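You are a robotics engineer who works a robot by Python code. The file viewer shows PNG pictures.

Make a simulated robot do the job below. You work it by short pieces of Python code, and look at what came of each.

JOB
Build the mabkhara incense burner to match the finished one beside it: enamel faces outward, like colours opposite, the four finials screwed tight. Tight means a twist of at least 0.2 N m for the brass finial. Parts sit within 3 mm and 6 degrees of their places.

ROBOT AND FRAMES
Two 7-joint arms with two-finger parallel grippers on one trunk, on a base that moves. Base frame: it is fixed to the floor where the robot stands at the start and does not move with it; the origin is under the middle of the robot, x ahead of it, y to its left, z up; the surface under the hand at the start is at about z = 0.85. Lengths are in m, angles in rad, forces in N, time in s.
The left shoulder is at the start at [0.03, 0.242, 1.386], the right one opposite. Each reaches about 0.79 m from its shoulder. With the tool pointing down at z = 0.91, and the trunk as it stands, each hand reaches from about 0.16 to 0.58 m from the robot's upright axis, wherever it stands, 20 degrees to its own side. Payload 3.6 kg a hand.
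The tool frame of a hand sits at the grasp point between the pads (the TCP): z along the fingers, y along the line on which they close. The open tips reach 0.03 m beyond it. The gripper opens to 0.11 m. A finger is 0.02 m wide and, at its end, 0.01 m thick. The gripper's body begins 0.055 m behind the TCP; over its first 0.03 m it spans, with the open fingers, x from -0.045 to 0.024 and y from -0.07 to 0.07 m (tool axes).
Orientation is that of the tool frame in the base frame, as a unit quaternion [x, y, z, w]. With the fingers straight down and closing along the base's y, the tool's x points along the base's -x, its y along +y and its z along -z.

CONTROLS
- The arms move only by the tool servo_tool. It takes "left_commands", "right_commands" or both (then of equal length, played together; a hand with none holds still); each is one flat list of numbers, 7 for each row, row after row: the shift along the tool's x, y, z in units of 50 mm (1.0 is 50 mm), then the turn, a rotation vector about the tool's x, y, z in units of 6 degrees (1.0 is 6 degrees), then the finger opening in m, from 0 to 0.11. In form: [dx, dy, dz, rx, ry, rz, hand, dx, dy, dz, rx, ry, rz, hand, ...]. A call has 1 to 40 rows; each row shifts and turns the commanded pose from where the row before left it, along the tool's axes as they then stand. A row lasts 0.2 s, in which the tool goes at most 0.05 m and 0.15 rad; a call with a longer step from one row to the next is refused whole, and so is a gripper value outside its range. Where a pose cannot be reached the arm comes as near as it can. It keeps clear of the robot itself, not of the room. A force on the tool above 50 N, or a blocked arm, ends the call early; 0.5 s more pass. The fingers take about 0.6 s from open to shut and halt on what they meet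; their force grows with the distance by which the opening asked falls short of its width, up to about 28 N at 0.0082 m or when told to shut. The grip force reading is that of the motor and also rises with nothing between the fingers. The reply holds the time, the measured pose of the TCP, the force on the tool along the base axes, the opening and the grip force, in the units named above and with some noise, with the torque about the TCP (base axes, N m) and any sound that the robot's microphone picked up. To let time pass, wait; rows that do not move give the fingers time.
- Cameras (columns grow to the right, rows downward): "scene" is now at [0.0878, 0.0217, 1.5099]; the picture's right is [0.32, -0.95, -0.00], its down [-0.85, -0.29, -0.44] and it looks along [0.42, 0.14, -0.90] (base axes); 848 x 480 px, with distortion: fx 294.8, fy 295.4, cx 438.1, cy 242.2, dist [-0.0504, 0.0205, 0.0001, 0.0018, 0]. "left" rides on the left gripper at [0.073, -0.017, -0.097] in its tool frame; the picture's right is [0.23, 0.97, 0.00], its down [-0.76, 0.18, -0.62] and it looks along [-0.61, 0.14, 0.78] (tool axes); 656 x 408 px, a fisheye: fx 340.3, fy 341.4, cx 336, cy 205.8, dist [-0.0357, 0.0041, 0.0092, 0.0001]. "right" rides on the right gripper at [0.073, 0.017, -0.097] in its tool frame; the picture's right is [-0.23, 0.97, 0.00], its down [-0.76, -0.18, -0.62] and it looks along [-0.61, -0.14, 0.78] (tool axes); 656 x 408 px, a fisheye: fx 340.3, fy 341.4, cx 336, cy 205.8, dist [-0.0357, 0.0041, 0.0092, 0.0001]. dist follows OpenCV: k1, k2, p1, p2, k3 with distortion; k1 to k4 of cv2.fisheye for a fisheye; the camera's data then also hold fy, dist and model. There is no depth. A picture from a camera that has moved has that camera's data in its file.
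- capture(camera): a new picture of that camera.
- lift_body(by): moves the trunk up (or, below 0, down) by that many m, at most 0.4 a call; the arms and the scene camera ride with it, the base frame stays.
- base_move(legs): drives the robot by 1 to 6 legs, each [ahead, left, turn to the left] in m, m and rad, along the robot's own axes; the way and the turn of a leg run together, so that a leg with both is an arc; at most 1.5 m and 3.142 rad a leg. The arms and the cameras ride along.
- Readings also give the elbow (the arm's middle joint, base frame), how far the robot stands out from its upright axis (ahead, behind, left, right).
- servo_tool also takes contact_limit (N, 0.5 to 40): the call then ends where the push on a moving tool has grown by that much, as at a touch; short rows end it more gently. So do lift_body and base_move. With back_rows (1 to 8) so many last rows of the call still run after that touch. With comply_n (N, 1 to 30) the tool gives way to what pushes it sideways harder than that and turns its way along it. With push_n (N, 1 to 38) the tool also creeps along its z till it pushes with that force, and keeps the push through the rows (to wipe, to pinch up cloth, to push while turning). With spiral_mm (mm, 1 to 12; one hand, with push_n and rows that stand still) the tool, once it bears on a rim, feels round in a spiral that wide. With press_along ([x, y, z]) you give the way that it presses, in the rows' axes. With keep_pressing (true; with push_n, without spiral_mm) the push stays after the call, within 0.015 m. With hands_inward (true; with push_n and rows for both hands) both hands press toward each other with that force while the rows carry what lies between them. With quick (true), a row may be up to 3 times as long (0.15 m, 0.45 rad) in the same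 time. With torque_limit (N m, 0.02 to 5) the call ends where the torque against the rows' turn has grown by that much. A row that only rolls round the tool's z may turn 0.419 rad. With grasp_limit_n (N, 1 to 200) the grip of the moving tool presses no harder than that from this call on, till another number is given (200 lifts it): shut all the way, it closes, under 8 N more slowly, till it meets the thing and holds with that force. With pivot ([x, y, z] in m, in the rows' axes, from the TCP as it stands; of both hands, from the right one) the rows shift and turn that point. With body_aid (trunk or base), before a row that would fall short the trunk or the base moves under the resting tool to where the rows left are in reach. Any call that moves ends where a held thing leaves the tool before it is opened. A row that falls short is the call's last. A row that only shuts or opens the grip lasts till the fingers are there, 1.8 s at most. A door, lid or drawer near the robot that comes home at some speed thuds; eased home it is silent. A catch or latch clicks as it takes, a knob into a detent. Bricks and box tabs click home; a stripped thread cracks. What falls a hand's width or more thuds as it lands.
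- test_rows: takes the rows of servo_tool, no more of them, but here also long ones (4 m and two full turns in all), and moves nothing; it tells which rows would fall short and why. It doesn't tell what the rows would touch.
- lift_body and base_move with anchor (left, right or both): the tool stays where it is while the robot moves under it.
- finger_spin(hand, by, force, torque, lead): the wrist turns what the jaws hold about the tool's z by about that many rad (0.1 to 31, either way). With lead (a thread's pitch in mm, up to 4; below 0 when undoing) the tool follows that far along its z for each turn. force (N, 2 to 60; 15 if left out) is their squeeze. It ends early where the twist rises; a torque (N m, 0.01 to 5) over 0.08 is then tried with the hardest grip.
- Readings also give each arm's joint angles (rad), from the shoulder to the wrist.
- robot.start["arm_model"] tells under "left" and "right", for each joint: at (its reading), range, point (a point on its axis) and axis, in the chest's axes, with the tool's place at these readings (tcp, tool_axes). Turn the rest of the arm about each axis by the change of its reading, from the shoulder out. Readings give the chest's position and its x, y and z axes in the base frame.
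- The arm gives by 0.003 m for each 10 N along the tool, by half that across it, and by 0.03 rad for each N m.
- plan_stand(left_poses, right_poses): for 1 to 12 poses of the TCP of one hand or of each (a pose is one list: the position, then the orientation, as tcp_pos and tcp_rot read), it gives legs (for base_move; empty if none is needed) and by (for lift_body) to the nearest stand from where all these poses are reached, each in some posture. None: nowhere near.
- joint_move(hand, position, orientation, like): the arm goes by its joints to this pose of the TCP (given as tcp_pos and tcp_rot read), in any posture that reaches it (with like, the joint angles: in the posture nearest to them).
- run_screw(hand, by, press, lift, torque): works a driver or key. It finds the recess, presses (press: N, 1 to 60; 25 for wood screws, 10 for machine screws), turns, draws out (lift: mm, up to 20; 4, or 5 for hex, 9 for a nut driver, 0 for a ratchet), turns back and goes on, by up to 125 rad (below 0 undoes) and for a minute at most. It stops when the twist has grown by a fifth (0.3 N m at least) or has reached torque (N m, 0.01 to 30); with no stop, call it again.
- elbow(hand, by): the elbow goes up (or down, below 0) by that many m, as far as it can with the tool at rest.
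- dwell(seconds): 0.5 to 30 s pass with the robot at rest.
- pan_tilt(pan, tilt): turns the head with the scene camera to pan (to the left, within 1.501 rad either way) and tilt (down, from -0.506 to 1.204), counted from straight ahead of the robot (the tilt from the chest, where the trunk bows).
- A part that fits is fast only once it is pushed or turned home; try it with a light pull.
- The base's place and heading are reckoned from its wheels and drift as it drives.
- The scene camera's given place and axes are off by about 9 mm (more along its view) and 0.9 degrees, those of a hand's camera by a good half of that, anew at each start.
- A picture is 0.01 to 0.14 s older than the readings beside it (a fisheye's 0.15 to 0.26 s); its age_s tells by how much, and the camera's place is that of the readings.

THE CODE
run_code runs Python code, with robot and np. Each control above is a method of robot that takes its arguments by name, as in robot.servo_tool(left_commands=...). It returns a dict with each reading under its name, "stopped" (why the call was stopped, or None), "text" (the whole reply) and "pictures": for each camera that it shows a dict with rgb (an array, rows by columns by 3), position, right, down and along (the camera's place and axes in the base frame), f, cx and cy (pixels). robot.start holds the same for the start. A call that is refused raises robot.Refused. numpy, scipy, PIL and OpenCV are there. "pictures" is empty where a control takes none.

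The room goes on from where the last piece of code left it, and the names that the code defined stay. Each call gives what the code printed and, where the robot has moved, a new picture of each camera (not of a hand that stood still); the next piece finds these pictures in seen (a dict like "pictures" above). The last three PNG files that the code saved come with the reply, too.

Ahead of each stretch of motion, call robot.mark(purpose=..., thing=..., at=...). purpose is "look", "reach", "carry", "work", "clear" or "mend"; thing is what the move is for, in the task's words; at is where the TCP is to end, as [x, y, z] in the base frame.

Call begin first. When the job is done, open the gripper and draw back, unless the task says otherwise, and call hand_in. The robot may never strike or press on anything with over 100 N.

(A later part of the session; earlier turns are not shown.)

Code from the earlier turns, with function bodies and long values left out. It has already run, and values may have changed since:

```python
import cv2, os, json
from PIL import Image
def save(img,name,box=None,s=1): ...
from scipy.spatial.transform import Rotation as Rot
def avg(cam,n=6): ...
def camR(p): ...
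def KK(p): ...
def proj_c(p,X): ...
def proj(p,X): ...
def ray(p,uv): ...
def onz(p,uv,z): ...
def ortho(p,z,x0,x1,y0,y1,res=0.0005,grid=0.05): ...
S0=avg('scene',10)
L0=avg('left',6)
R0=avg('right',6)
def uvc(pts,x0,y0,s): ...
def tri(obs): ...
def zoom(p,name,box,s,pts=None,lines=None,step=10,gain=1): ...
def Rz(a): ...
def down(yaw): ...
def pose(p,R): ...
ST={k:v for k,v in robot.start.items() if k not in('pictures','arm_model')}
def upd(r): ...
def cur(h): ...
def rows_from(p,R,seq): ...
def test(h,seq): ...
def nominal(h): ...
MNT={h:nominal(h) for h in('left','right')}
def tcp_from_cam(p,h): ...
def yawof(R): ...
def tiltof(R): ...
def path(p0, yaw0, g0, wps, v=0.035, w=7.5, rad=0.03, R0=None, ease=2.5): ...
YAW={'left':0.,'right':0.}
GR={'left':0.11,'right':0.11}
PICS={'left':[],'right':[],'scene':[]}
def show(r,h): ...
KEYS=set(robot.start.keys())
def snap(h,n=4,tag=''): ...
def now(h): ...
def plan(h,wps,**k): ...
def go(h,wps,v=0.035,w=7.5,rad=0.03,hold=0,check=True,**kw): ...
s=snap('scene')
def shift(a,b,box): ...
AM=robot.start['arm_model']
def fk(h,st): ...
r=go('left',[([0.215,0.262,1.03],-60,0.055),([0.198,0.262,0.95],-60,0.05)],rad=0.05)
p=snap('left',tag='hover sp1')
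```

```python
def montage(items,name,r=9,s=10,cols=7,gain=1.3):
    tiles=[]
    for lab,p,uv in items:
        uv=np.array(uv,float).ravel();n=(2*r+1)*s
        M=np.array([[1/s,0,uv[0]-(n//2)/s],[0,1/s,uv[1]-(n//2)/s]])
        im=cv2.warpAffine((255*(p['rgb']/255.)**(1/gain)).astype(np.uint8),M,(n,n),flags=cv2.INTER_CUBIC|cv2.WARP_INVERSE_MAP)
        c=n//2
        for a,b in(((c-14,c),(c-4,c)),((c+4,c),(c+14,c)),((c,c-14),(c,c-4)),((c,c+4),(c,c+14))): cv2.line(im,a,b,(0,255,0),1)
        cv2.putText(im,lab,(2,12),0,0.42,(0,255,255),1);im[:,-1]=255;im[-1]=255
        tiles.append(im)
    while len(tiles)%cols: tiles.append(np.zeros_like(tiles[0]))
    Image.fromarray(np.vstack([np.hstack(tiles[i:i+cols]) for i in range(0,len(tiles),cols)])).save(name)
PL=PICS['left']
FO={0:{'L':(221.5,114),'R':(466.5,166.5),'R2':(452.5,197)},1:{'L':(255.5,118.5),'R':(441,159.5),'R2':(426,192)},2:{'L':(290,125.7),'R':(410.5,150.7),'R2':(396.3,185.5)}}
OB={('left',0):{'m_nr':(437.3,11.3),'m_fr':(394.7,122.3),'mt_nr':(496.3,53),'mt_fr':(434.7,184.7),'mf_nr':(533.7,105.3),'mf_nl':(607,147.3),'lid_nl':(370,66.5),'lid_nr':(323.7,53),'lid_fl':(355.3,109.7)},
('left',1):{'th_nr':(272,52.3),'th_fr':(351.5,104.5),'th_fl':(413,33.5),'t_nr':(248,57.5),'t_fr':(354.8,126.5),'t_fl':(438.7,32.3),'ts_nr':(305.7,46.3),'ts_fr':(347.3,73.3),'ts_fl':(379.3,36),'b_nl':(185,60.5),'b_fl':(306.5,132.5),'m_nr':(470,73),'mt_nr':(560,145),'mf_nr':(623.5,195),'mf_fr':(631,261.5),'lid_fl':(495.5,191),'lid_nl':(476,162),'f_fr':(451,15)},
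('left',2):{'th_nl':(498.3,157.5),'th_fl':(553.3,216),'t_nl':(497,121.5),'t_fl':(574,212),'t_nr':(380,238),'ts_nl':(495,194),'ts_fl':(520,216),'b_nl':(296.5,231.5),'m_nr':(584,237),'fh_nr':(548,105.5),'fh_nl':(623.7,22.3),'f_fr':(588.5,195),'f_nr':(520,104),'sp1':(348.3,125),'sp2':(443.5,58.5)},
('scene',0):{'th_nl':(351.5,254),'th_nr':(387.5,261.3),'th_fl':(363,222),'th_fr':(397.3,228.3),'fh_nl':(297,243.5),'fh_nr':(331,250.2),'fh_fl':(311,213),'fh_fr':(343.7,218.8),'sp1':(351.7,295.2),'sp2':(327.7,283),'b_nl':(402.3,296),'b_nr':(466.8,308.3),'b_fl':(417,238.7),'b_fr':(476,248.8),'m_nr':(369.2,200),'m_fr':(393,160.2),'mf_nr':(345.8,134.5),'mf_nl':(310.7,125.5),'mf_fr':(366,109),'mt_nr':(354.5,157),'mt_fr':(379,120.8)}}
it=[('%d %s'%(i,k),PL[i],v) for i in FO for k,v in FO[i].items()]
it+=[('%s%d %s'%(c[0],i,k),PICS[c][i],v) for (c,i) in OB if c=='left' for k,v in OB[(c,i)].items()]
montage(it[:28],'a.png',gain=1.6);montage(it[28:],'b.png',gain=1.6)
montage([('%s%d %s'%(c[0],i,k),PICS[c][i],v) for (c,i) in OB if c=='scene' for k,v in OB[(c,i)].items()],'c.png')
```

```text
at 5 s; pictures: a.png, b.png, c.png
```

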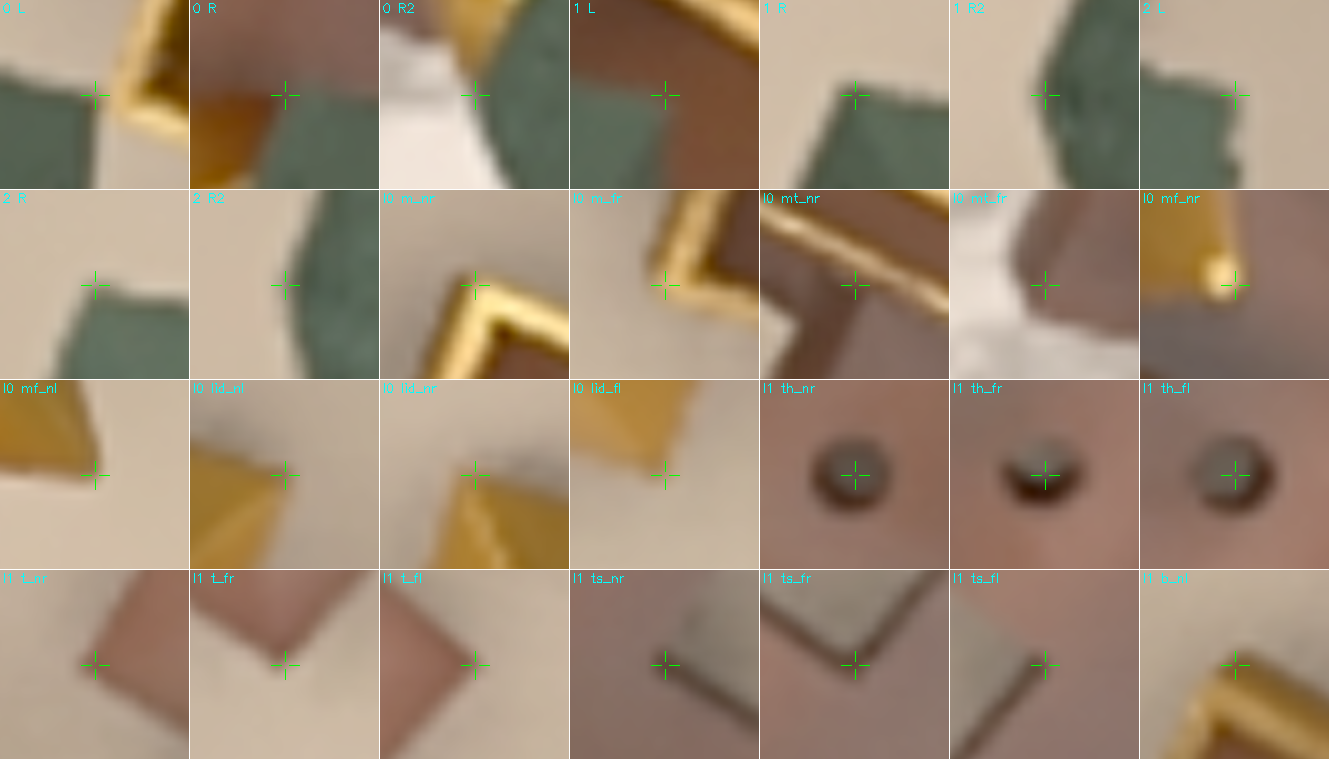

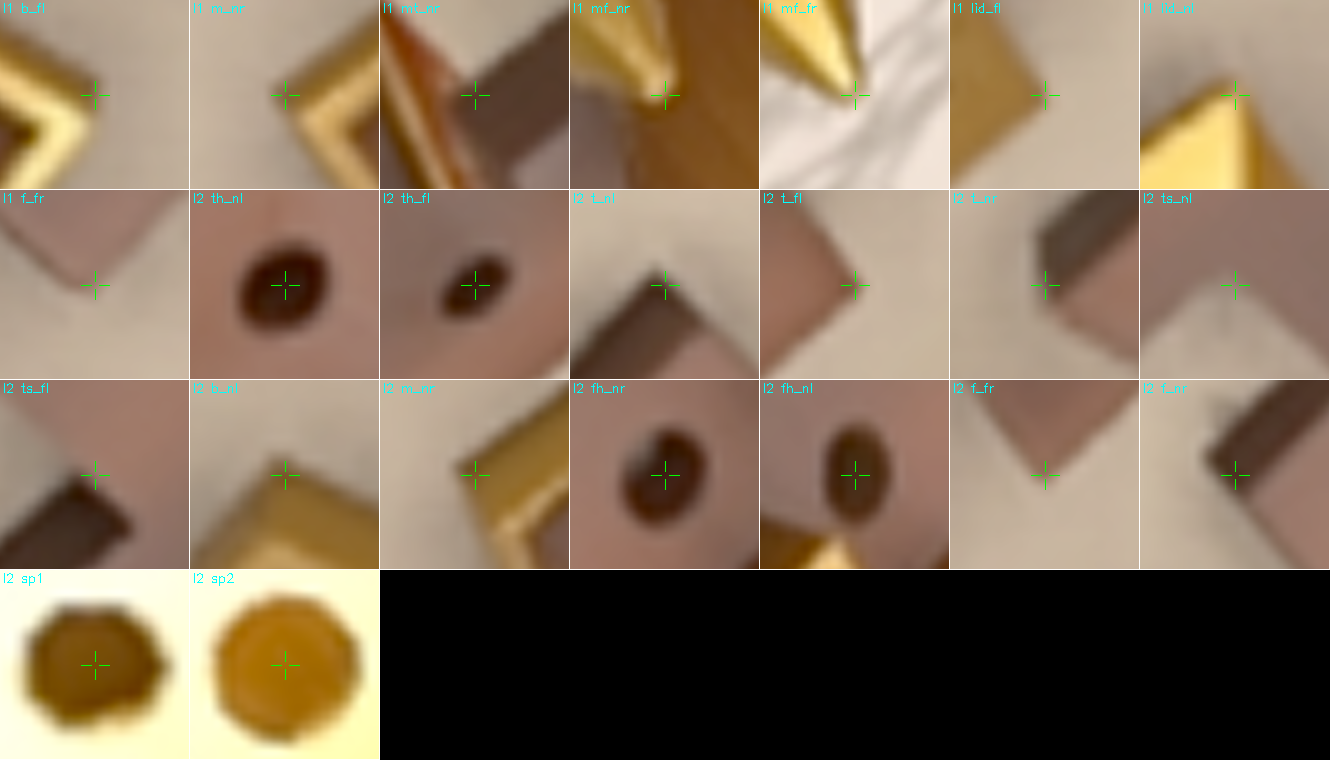

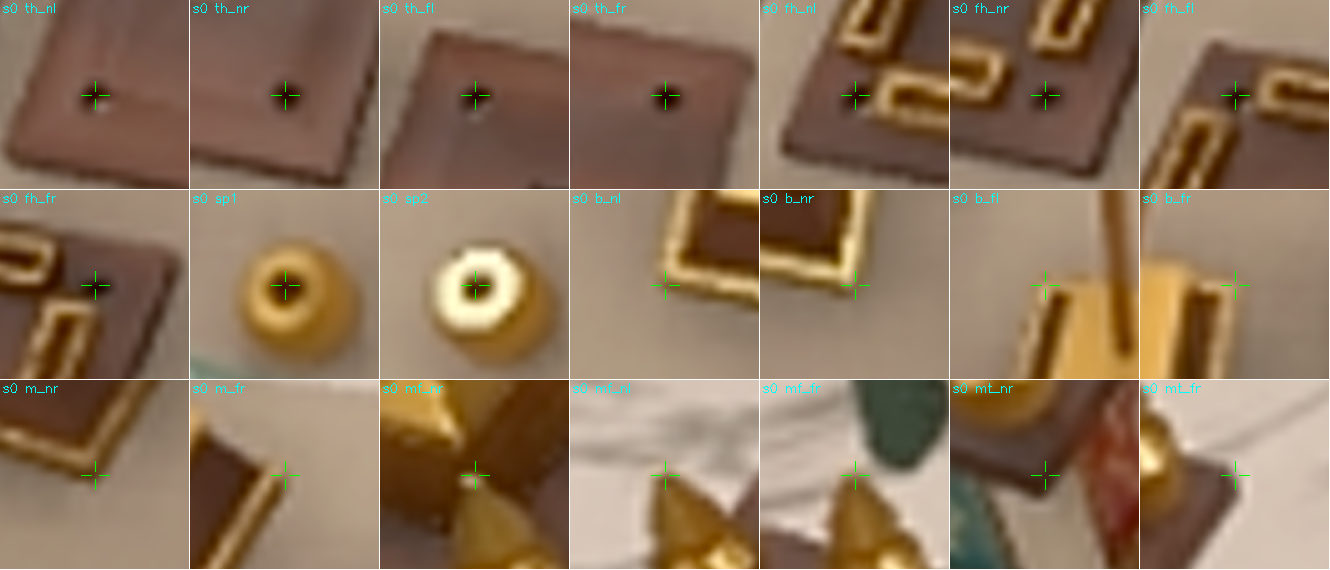

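```python
from scipy.optimize import least_squares
PR={};V={}
def par(k,v,s):
    if k not in V: V[k]=v
    PR[k]=(v,s)
for h,s1,s2 in(('left',.003,.006),('right',.003,.006),('scene',.007,.011)):
    for i in range(3): par(f'{h}_t{i}',0,s1);par(f'{h}_r{i}',0,s2)
def campose(c,i,V):
    p=PICS[c][i];q=dict(p)
    g=lambda k:V.get(k,0.)
    dt=np.array([g(f'{c}_t{j}') for j in range(3)]);dr=Rot.from_rotvec([g(f'{c}_r{j}') for j in range(3)]).as_matrix()
    et=np.array([g(f'{c}#{i}_t{j}') for j in range(3)]);er=Rot.from_rotvec([g(f'{c}#{i}_r{j}') for j in range(3)]).as_matrix()
    if c=='scene':
        return p['position']+dt+et,er@dr@camR(p),None,None
    t,Rc=MNT[c];T=(p['tcp'] if SRC=='cam' else np.array(p['st'][c+'_tcp_pos']))+et;R=er@p['Rt']
    return T+R@(t+dt),R@dr@Rc,T,R
SRC='cam'
def cp(c,i,V_=None):
    C,R,T,Rt=campose(c,i,V if V_ is None else V_);q=dict(PICS[c][i]);q.update(position=C,right=R[:,0],down=R[:,1],along=R[:,2],T=T,RT=Rt);return q
def addimg(c,i,st=.001,sr=.002):
    for j in range(3): par(f'{c}#{i}_t{j}',0,st);par(f'{c}#{i}_r{j}',0,sr)
CN={'nl':(-1,1),'nr':(-1,-1),'fl':(1,1),'fr':(1,-1)}
def fr(V,o,L):
    a=V[o+'_a'];c,s=np.cos(a),np.sin(a);L=np.atleast_2d(L)
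    return np.stack([V[o+'_x']+c*L[:,0]-s*L[:,1],V[o+'_y']+s*L[:,0]+c*L[:,1],V['z0']+L[:,2]],1)
def obj(o,x,y,a=0):
    par(o+'_x',x,.05);par(o+'_y',y,.05);par(o+'_a',np.radians(a),.3)
par('z0',.85,.01)
obj('b',.325,.095,7);obj('t',.345,.275,7);obj('f',.33,.42,7);obj('m',.535,.42,-3);obj('lid',.57,.26,0);obj('bowl',.59,.165,-15)
for i,(x,y) in enumerate([(.198,.262),(.205,.327),(.223,.483),(.18,.488)]): obj(f'sp{i+1}',x,y)
for k,v in dict(a=.046,ts=.064,tt=.007,tq=.023,fs=.06,ft=.007,bs=.075,bh1=.005,bs2=.062,bh2=.03,rh=.16,sph=.02,mth=.145,mfh=.19,lids=.027,lidh=.003,fw=.01,fz=.03,fg=0).items(): par(k,v,.02)
par('fz',.03,.0005);par('fw',.01,.002);par('fg',0,.001)
def pt(V,k):
    o,_,c=k.partition('_')
    if o.startswith('sp'): return fr(V,o,[0,0,V['sph']])[0]
    s=np.array(CN[c])
    ob,w,z={'th':('t','a','tt'),'t':('t','ts','tt'),'tb':('t','ts',0),'ts':('t','tq','tt'),'fh':('f','a','ft'),'f':('f','fs','ft'),'fb':('f','fs',0),'b':('b','bs',0),'b1':('b','bs','bh1'),'b2':('b','bs2','bh2'),
     'rb':('b','a','bh2'),'rt':('b','a','rh'),'m':('m','bs',0),'mt':('m','ts','mth'),'mf':('m','a','mfh'),'lid':('lid','lids','lidh')}[o]
    return fr(V,ob,[s[0]*V[w],s[1]*V[w],V[z] if z else 0])[0]
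OB={('left',0):{'m_nr':(436,10),'mt_nr':(497.2,53.3),'mt_fr':(433.2,188),'mf_nr':(532.7,104.7),'mf_nl':(607.2,147.6),'lid_nl':(370.8,66.2),'lid_nr':(322.4,52.3),'lid_fl':(355.3,110.3)},
('left',1):{'th_nr':(271.6,52.4),'th_fr':(351.4,104.2),'th_fl':(412.8,33.5),'t_nr':(246.2,57.6),'t_fr':(354.4,127.6),'t_fl':(439.5,32.2),'ts_nr':(303.9,46.2),'ts_fr':(347.2,75.3),'ts_fl':(379.9,36),'b_nl':(185.5,58.7),'b_fl':(307.2,131.8),'m_nr':(468.7,72.6),'mf_nr':(622.8,194.6),'mf_fr':(630.3,261.2),'lid_fl':(496,191.5),'lid_nl':(475.9,160.1),'f_fr':(450.3,16),
  'rb_nl':(183,109),'rb_fl':(263,156),'rt_nl':(115,191),'rb_nr':(155,176)},
('left',2):{'th_nl':(498.1,157.7),'th_fl':(553.3,216.2),'tb_nl':(496.2,119.5),'t_fl':(574.8,212.1),'t_nr':(380.5,240),'ts_nl':(494.3,193.2),'ts_fl':(524,221.5),'b_nl':(296,229.3),'m_nr':(581.8,236.3),'fh_nr':(547.9,105.6),'fh_nl':(623.8,22.3),'f_fr':(588.4,196.3),'fb_nr':(516.6,102.1),'sp1':(348.3,125),'sp2':(443.7,58.8)},
('scene',0):{'th_nl':(351.7,254.1),'th_nr':(387.6,261.4),'th_fl':(362.9,222.2),'th_fr':(397.3,228.4),'fh_nl':(297,243.7),'fh_nr':(331,250.3),'fh_fl':(311,213.2),'fh_fr':(343.7,218.9),'sp1':(351.7,295.3),'sp2':(327.8,283),'b_nl':(401.8,296.3),'b_nr':(467,309),'m_nr':(369,201),'mf_nr':(345.2,134.9),'mf_nl':(310.5,125.6),'mf_fr':(365.6,109.1),'sp3':(274,256.3),
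 **{k:tuple(uvc(v,390,150,5)[0]) for k,v in {'rt_fl':(165,332),'rt_fr':(395,373),'rt_nl':(108,541),'rt_nr':(356,592),'rb_fl':(177,477),'rb_fr':(372,510),'rb_nl':(133,659),'rb_nr':(337,699)}.items()}}}
FO={('left',0):{'L':(221.9,114.2),'R':(466.2,166.2),'R2':(452.2,197)},('left',1):{'L':(256.3,118.5),'R':(440,158.2),'R2':(425,191.5)},('left',2):{'L':(290.6,124.9),'R':(410.3,150.4),'R2':(396.4,185.5)}}
EDG=[]   # (cam,i,func,uv,normal,sigma)
def resid(V,detail=False,only=None):
    out=[];cache={};det=[]
    def P(c,i,X):
        if (c,i) not in cache: cache[(c,i)]=campose(c,i,V)
        C,R,T,Rt=cache[(c,i)]
        if X is None: return T,Rt
        return proj_c(PICS[c][i],(np.atleast_2d(X)-C)@R)
    for (c,i),o in OB.items():
        if only and (c,i) not in only: continue
        e=P(c,i,np.array([pt(V,k) for k in o]))-np.array(list(o.values()))
        out.append(e.ravel()/(.6 if c!='scene' else .4));det+=[(c,i,k,x) for k,x in zip(o,e)]
    for (c,i),o in FO.items():
        if only and (c,i) not in only: continue
        T,Rt=P(c,i,None);g=PICS[c][i]['st'][c+'_gripper_width']/2+V['fg']
        L={'L':[V['fw'],-g,V['fz']],'R':[V['fw'],g,V['fz']],'R2':[-V['fw'],g,V['fz']],'L2':[-V['fw'],-g,V['fz']]}
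        e=P(c,i,np.array([T+Rt@L[k] for k in o]))-np.array(list(o.values()))
        out.append(e.ravel()/.7);det+=[(c,i,k,x) for k,x in zip(o,e)]
    for c,i,nm,f,uv,n,sg in EDG:
        if only and (c,i) not in only: continue
        X=f(V)
        if nm.startswith('H'):
            T,Rt=P(c,i,None);X=T+X@Rt.T
        e=((P(c,i,X)-uv)*n).sum(1);out.append(e/sg);det.append((c,i,nm,np.array([e.mean(),e.std(),len(e)])))
    return det if detail else np.concatenate(out)
def solve(keys=None,only=None,verbose=True,it=8):
    global COV
    keys=list(PR) if keys is None else keys
    sg=np.array([PR[k][1] for k in keys]);mu=np.array([PR[k][0] for k in keys])
    x=np.array([V[k] for k in keys],float)
    def F(x,only=only):
        W=dict(V);W.update(zip(keys,x));return resid(W,only=only)
    for n in range(it):
        r=F(x);J=np.stack([(F(x+np.eye(len(x))[j]*1e-6)-r)/1e-6 for j in range(len(x))],1)
        for m in range(4):
            rr=r if m==0 else r+J@dx
            w=1/(1+(rr/(2.5 if n>0 else 20))**2)
            H=J.T@(J*w[:,None])+np.diag(1/sg**2);dx=-np.linalg.solve(H,J.T@(w*r)+(x-mu)/sg**2)
        x=x+dx
        if np.abs(dx).max()<2e-5:break
    V.update(zip(keys,map(float,x)));COV=dict(zip(keys,np.sqrt(np.diag(np.linalg.inv(H)))))
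    r=F(x)
    if verbose: print('rms',np.sqrt((r**2).mean()).round(2),'med',np.median(abs(r)).round(2),'prior chi2',(((x-mu)/sg)**2).sum().round(1))
def rep(keys):
    print('  '.join('%s=%.2f±%.2f'%((k,np.degrees(V[k]),np.degrees(COV.get(k,0))) if (k.endswith('_a') or k[-3:-1]=='_r') else (k,V[k]*1000,COV.get(k,0)*1000)) for k in keys))
for c,i in OB: addimg(c,i,*((.001,.002) if c!='scene' else (.0003,.0005)))
for SRC in('read','cam'):
    solve();rep([k for k in PR if '#' not in k and not k.startswith('right') and COV[k]<.015]);rep([k for k in PR if '#' in k and 'left' in k])
for d in resid(V,True):
    if np.abs(d[3]).max()>1: print(d)
```

```text
rms 0.66 med 0.39 prior chi2 34.5
left_t0=-0.72±0.67  left_r0=0.22±0.12  left_t1=-3.87±0.43  left_r1=-0.33±0.13  left_t2=-0.93±1.08  left_r2=0.00±0.15  scene_t0=-2.82±2.18  scene_r0=0.12±0.15  scene_t1=-3.49±2.41  scene_r1=-0.67±0.16  scene_t2=2.27±2.41  scene_r2=-0.18±0.18  z0=849.97±1.74  b_x=326.80±1.02  b_y=92.42±1.16  b_a=6.82±0.23  t_x=350.41±0.86  t_y=271.71±0.75  t_a=6.92±0.20  f_x=332.58±0.94  f_y=415.59±0.95  f_a=7.11±0.25  m_x=540.04±1.25  m_y=410.50±1.00  m_a=-2.92±0.27  lid_x=575.37±1.64  lid_y=254.57±1.01  lid_a=-3.82±0.56  sp1_x=202.58±1.00  sp1_y=259.36±0.98  sp2_x=210.68±1.03  sp2_y=323.27±0.88  sp3_x=228.72±1.43  sp3_y=479.34±1.77  a=46.02±0.21  ts=63.68±0.30  tt=9.33±0.55  tq=24.28±0.21  fs=61.84±0.45  ft=7.62±0.80  bs=74.91±0.39  bh2=38.34±0.85  rh=166.70±1.00  sph=26.68±1.47  mth=154.42±1.21  mfh=197.57±1.00  lids=28.96±0.34  lidh=7.12±1.81  fw=9.46±0.16  fz=30.04±0.49  fg=1.05±0.32
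left#0_t0=-1.01±0.87  left#0_r0=-0.08±0.10  left#0_t1=-0.74±0.81  left#0_r1=0.05±0.10  left#0_t2=-1.21±0.81  left#0_r2=-0.07±0.11  left#1_t0=2.39±0.69  left#1_r0=-0.12±0.10  left#1_t1=0.54±0.68  left#1_r1=-0.10±0.10  left#1_t2=0.30±0.69  left#1_r2=0.34±0.09  left#2_t0=-1.33±0.86  left#2_r0=0.07±0.11  left#2_t1=0.28±0.75  left#2_r1=0.01±0.10  left#2_t2=0.87±0.80  left#2_r2=-0.22±0.10
rms 0.65 med 0.38 prior chi2 29.3
left_t0=-0.62±0.67  left_r0=0.28±0.13  left_t1=-3.65±0.43  left_r1=-0.36±0.13  left_t2=-0.93±1.08  left_r2=0.07±0.15  scene_t0=-2.02±2.19  scene_r0=0.12±0.15  scene_t1=-6.31±2.41  scene_r1=-0.68±0.16  scene_t2=2.43±2.41  scene_r2=-0.19±0.18  z0=848.99±1.74  b_x=328.14±1.02  b_y=89.63±1.17  b_a=6.82±0.23  t_x=351.87±0.86  t_y=269.27±0.75  t_a=6.88±0.20  f_x=334.07±0.94  f_y=413.54±0.95  f_a=7.05±0.25  m_x=541.60±1.26  m_y=408.16±1.00  m_a=-2.92±0.27  lid_x=577.14±1.65  lid_y=251.69±1.02  lid_a=-3.90±0.56  sp1_x=203.72±1.00  sp1_y=256.97±0.99  sp2_x=211.92±1.02  sp2_y=321.18±0.88  sp3_x=230.02±1.43  sp3_y=477.50±1.77  a=46.11±0.21  ts=63.85±0.30  tt=9.23±0.55  tq=24.33±0.21  fs=62.03±0.45  ft=7.48±0.80  bs=75.05±0.39  bh2=38.34±0.85  rh=166.89±1.00  sph=26.38±1.47  mth=154.77±1.20  mfh=197.93±1.01  lids=29.08±0.34  lidh=6.79±1.81  fw=9.47±0.16  fz=30.04±0.49  fg=1.04±0.32
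left#0_t0=-0.34±0.87  left#0_r0=-0.07±0.10  left#0_t1=-0.81±0.81  left#0_r1=0.03±0.10  left#0_t2=-1.48±0.81  left#0_r2=-0.08±0.11  left#1_t0=0.89±0.69  left#1_r0=-0.10±0.10  left#1_t1=1.08±0.68  left#1_r1=-0.06±0.10  left#1_t2=0.76±0.69  left#1_r2=0.34±0.09  left#2_t0=-0.53±0.86  left#2_r0=0.06±0.11  left#2_t1=-0.13±0.75  left#2_r1=0.00±0.10  left#2_t2=0.68±0.80  left#2_r2=-0.23±0.10
('left', 0, 'R', array([ 1.3499, -0.3679]))
at 5 s; pictures: none, as the robot has not moved
```

```python
def est(h,i=-1):
    i=i%len(PICS[h]);q=cp(h,i);return q['T'],q['RT']
def toread(h,X,i=-1):
    # a place in the fitted frame -> the frame of the readings, by the offset at picture i
    T,_=est(h,i);return np.array(X,float)-T+np.array(PICS[h][i]['st'][h+'_tcp_pos'])
def grip(h,g,**kw):
    r=upd(robot.servo_tool(**{h+'_commands':[0,0,0,0,0,0,g]},**kw));GR[h]=g;show(r,h);return r
tgt=toread('left',[V['sp1_x'],V['sp1_y'],V['z0']+.036]);print(tgt)
r=go('left',[(tgt+[0,0,.03],-60,0.045),(tgt,-60,0.045)],v=0.025)
p=snap('left',tag='at sp1')
zoom(p,'a.png',(250,70,450,230),6,step=10,gain=1.4)
```

```text
[0.2042 0.2587 0.8845]
t 6.4 stop None | pos [0.2044, 0.2579, 0.8849] F [-0.4, 0.7, 0.1] T [0.0, -0.03, 0.03] w 0.0458 gf 0.0 j7 0.487
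    ["left joints allow a turn about the tool's z of: [4.014, -3.491]"]
left 3 at sp1 camTCP [0.2054 0.2561 0.8846] read-cam mm [-1.022   1.7797  0.2746] yaw -59.88 tilt [-0.0702  0.1174]
at 6 s; pictures: scene, left, a.png
```

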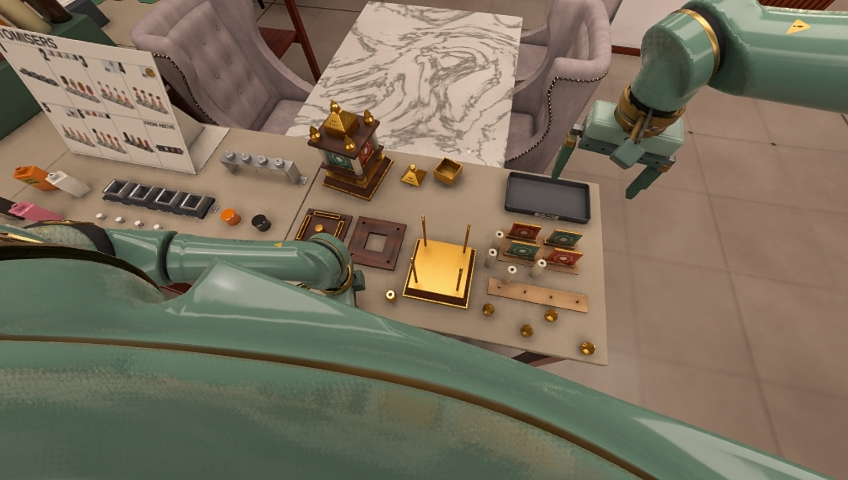

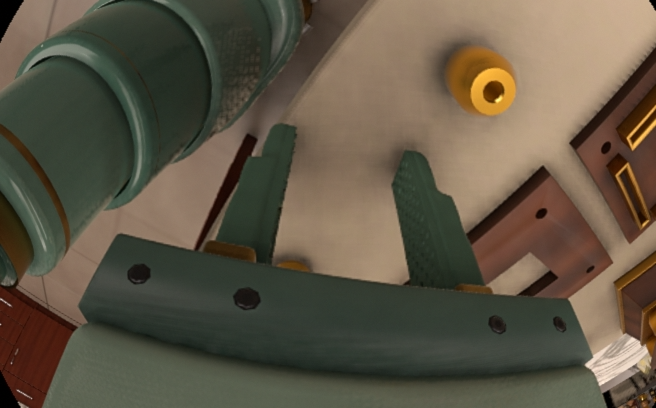

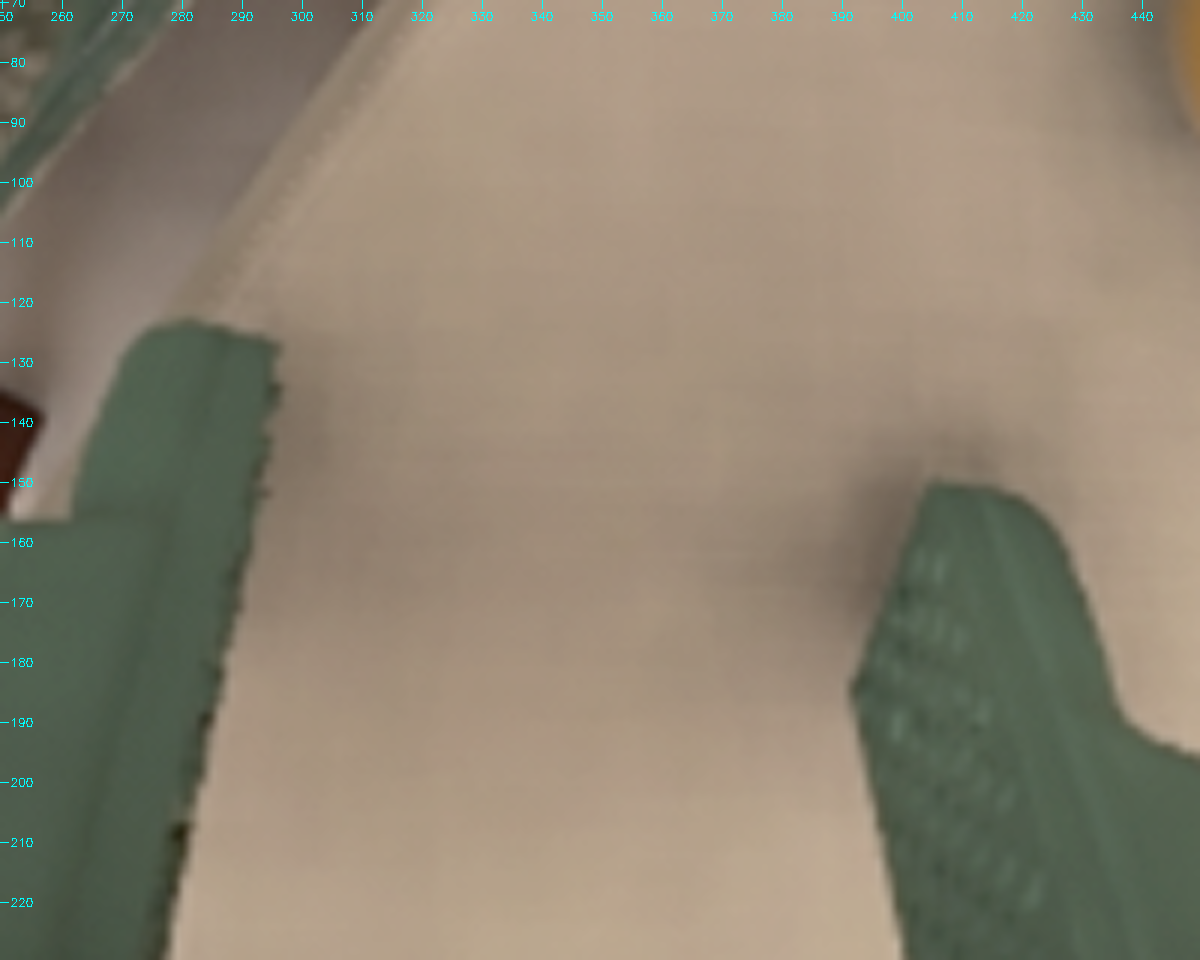

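```python
s=snap('scene',8)
zoom(s,'a.png',(340,200,500,330),7,gain=1.2)
zoom(PL[3],'b.png',(250,230,350,290),8,gain=1.4)
print(r['text'])
addimg('scene',2,.0003,.0005)
print(onz(cp('scene',2),[(389.7,294.6)],V['z0']+V['sph']), pt(V,'b_nl'),pt(V,'rt_nl'))
print(shift(S0['rgb'],s['rgb'],(400,200,600,320)),s['position'])
```

```text
t: 6.4
left_tcp_pos: [0.2044, 0.2579, 0.8849]
left_tcp_rot: [0.499, 0.866, 0.001, -0.001]
left_contact_force: [-0.4, 0.7, 0.1]
left_ft_torque: [0.0, -0.03, 0.03]
left_gripper_width: 0.0458
left_gripper_force: 0.0
left_joint angles: [0.204, 0.983, -1.162, 2.066, 0.96, -1.454, 0.487]
left_elbow: [0.075, 0.4873, 1.1973]
right_tcp_pos: [0.4576, -0.1268, 1.1573]
right_tcp_rot: [-0.001, 1.0, 0.0, -0.001]
right_contact_force: [0.0, -0.3, 0.5]
right_ft_torque: [0.02, 0.03, 0.0]
right_gripper_width: 0.1102
right_gripper_force: 0.1
right_joint angles: [1.679, 0.517, -1.806, 1.677, -2.011, 1.639, -2.487]
right_elbow: [0.3164, -0.3712, 1.4038]
left joints allow a turn about the tool's z of: [4.014, -3.491]
trunk travel left (down, up): [-0.5, 0.263]
robot x, y, heading: [0.0018, 0.0018, -0.002]
stands out: [0.516, 0.276, 0.558, 0.44]
chest position: [0.0109, 0.0003, 1.3878]
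chest axes: [[0.9996, 0.0, -0.0279], [0.0, 1.0, -0.0001], [0.0279, 0.0001, 0.9996]]
head pan, tilt: [0.325, 1.115]
[[0.2325 0.177  0.8754]] [0.2447 0.1552 0.849 ] [0.2769 0.1299 1.0159]
(array([ 0.0269, -0.0052], dtype=float32), 0.9931127172962204) [0.0874 0.0217 1.5104]
at 6 s; pictures: a.png, b.png
```

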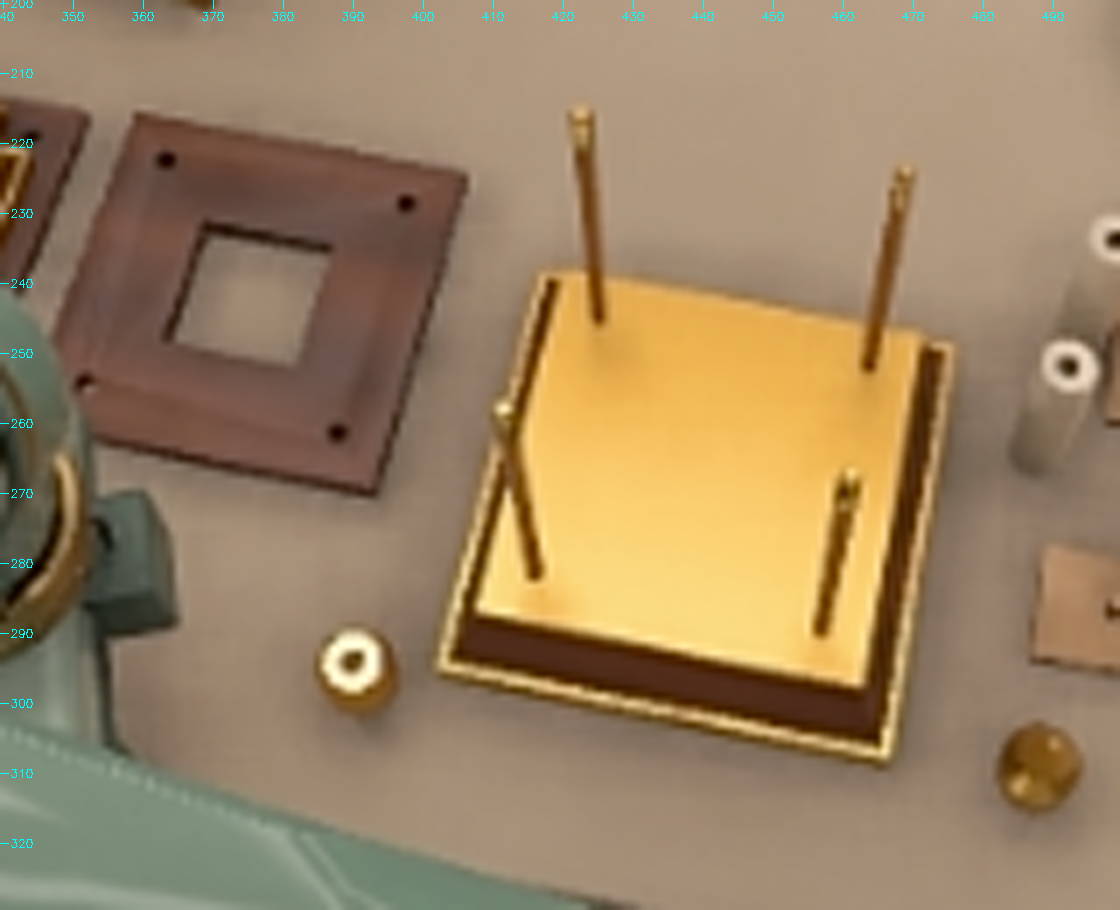

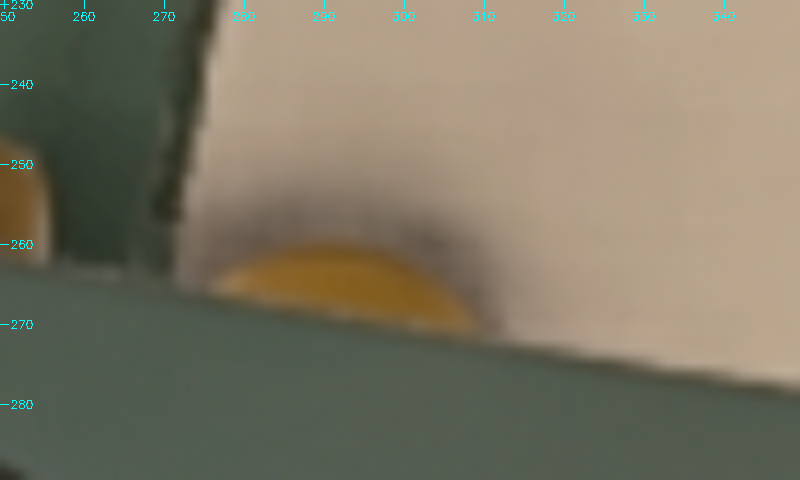

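```python
def plan(h,wps,**k):
    p,R,y=now(h)
    idx=[(q,yy,i+1) for i,(q,yy,g) in enumerate(wps)]
    seq=path(p,y,0,[(q,yy,i*0.001) for q,yy,i in idx],R0=R,**k)
    seq=[(q,Q,wps[int(np.clip(np.ceil(g*1000-1e-6),1,len(wps)))-1][2]) for q,Q,g in seq]
    return rows_from(p,R,seq)
V['sp1b_x'],V['sp1b_y']=.2325,.177;obj('sp1b',.2325,.177)
OB[('scene',2)]={k:v for k,v in OB[('scene',0)].items() if k[:2] in('th','b_','rt','rb')};OB[('scene',2)]['sp1b']=(389.7,294.0)
OB[('left',3)]={'sp2':(493.5,91.5),'th_nl':(541,213.7),'fh_nr':(606,147.5),'th_fl':(590,268.5)};addimg('left',3)
FO[('left',3)]={'L':(296.3,126.5),'R':(404.4,149.6),'R2':(391.2,184.5)}
solve();rep(['sp1b_x','sp1b_y','z0','sph','left_t0','left_t1','left_t2']+[k for k in PR if 'left#3' in k])
tgt=toread('left',[V['sp1b_x'],V['sp1b_y'],V['z0']+.036]);print(tgt)
robot.mark(purpose='mend',thing='brass spacer',at=list(map(float,tgt)))
fw=np.array([np.cos(np.radians(-55)),np.sin(np.radians(-55)),0])
r=go('left',[(tgt-fw*.035+[0,0,.012],-55,0.05),(tgt,-55,0.05)],v=0.02,contact_limit=None) if False else go('left',[(tgt-fw*.035+[0,0,.012],-55,0.05),(tgt,-55,0.05)],v=0.02)
p=snap('left',tag='at sp1b')
zoom(p,'a.png',(250,70,450,230),6,step=10,gain=1.4)
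```

```text
rms 0.64 med 0.39 prior chi2 34.0
sp1b_x=234.71±1.29  sp1b_y=177.83±1.29  z0=850.20±1.45  sph=26.16±1.32  left_t0=-0.70±0.60  left_t1=-3.59±0.40  left_t2=-0.59±0.98  left#3_t0=-1.01±0.77  left#3_r0=-0.01±0.11  left#3_t1=0.24±0.62  left#3_r1=-0.00±0.11  left#3_t2=-0.64±0.79  left#3_r2=-0.08±0.10
[0.2347 0.1794 0.8871]
t 8.2 stop None | pos [0.2366, 0.1804, 0.8888] F [-1.0, 0.0, 0.8] T [-0.01, 0.0, 0.0] w 0.0501 gf 0.1 j7 0.698
    ["left joints allow a turn about the tool's z of: [4.363, -3.142]"]
left 4 at sp1b camTCP [0.2371 0.1785 0.8879] read-cam mm [-0.5213  1.9338  0.8863] yaw -54.98 tilt [-0.1099 -0.0237]
at 8 s; pictures: scene, left, a.png
```

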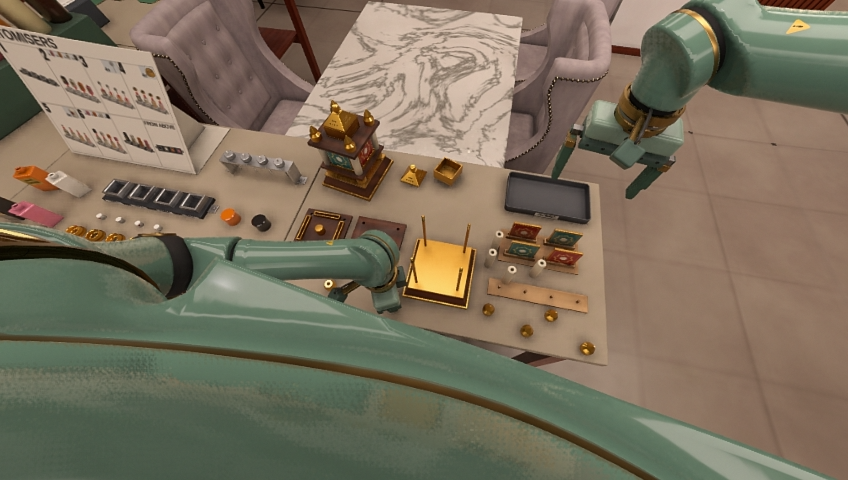

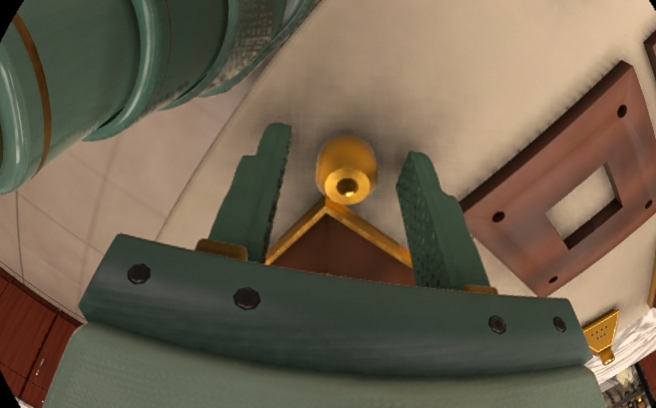

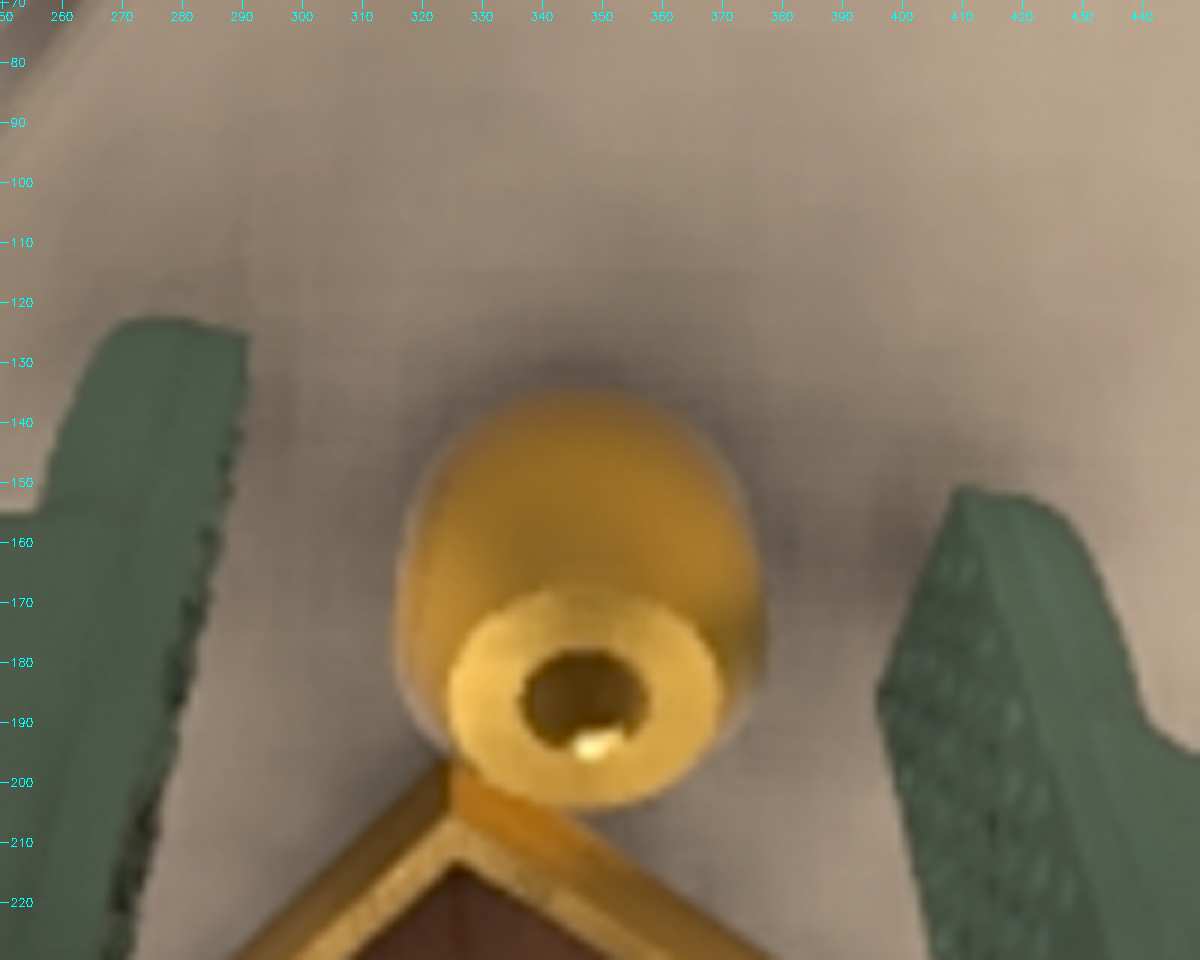

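```python
OB[('left',4)]={'sp1b':(347.1,186.3),'b_nl':(325,196),'b1_nl':(325.3,205.5),'th_nr':(498.7,216.7),'th_nl':(622,111),'th_fr':(553.5,279.3),'th_fl':(648.7,204)};addimg('left',4)
FO[('left',4)]={'L':(291.2,125.5),'R':(409.4,150.4),'R2':(395.5,185.3)}
montage([(k,PL[4],v) for k,v in OB[('left',4)].items()],'a.png')
solve();rep(['sp1b_x','sp1b_y','z0','sph','left_t0','left_t1','left_t2','bh1']+[k for k in PR if 'left#4' in k])
T,Rt=est('left');print(T,Rt.T@(pt(V,'sp1b')-T))
for d in resid(V,True):
    if np.abs(d[3]).max()>1: print(d)
```

```text
rms 0.68 med 0.38 prior chi2 47.6
sp1b_x=236.26±0.90  sp1b_y=177.61±0.86  z0=851.15±1.34  sph=25.42±1.01  left_t0=-0.70±0.57  left_t1=-3.77±0.37  left_t2=-0.47±0.95  bh1=9.25±0.72  left#4_t0=-2.25±0.61  left#4_r0=0.06±0.11  left#4_t1=0.57±0.57  left#4_r1=-0.02±0.11  left#4_t2=-0.79±0.64  left#4_r2=-0.12±0.10
[0.2349 0.179  0.8871] [-0.002   0.0003  0.0106]
('left', 4, 'b_nl', array([ 0.4024, -2.3646]))
('left', 0, 'R', array([ 1.325, -0.392]))
at 8 s; pictures: a.png
```

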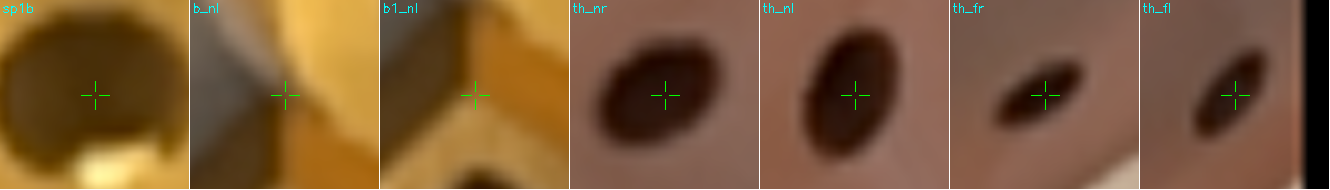

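```python
OB[('left',4)].update({'th_nr':(498,216.2),'th_nl':(621.6,110.8),'th_fr':(552.9,279.3),'th_fl':(648.2,203.8),'b1_nl':(324.6,206)});del OB[('left',4)]['b_nl']
solve()
robot.mark(purpose='reach',thing='brass spacer',at=list(ST['left_tcp_pos']))
grip('left',0.0)
p=snap('left',tag='gripped sp1')
zoom(p,'a.png',(280,90,420,230),6,step=10,gain=1.2)
print(ST['left_gripper_width'])
assert 0.018<ST['left_gripper_width']<0.03
rt=pt(V,'rt_nl');Rn=down(-55)
tgt=toread('left',rt+[0,0,.03]-Rn@[-.002,0,.036],4);print(tgt)
robot.mark(purpose='carry',thing='brass spacer',at=[float(tgt[0]),float(tgt[1]),0.967])
p0=cur('left')[0]
r=go('left',[([p0[0]-.002,p0[1]+.002,tgt[2]+.003],-55,0),(tgt,-55,0)],rad=0.028,hold=1)
p=snap('left',6,tag='over nl')
zoom(p,'b.png',(200,20,560,300),4,step=10,gain=1.2)
```

```text
rms 0.63 med 0.39 prior chi2 41.9
t 9.0 stop None | pos [0.2364, 0.1802, 0.889] F [-0.6, -0.1, 0.4] T [-0.02, 0.04, -0.01] w 0.024 gf 28.0 j7 0.698
    ['left_mean force: [-0.05, 0.16, 0.15]', 'right_mean force: [-0.08, 0.14, 0.15]', "left joints allow a turn about the tool's z of: [4.363, -3.142]"]
left 5 gripped sp1 camTCP [0.2369 0.1782 0.8881] read-cam mm [-0.5236  2.0055  0.948 ] yaw -54.98 tilt [-0.1088 -0.0663]
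0.024
[0.2788 0.1335 1.0835]
t 11.5 stop None | pos [0.2771, 0.1332, 1.0821] F [-0.2, 0.9, -1.8] T [0.02, 0.01, -0.04] w 0.024 gf 27.5 j7 1.386
    ["left joints allow a turn about the tool's z of: [4.538, -1.745]"]
left 6 over nl camTCP [0.2787 0.132  1.0831] read-cam mm [-1.6156  1.1759 -0.9507] yaw -55.03 tilt [ 0.0283 -0.1406]
at 11 s; pictures: scene, left, a.png, b.png
```

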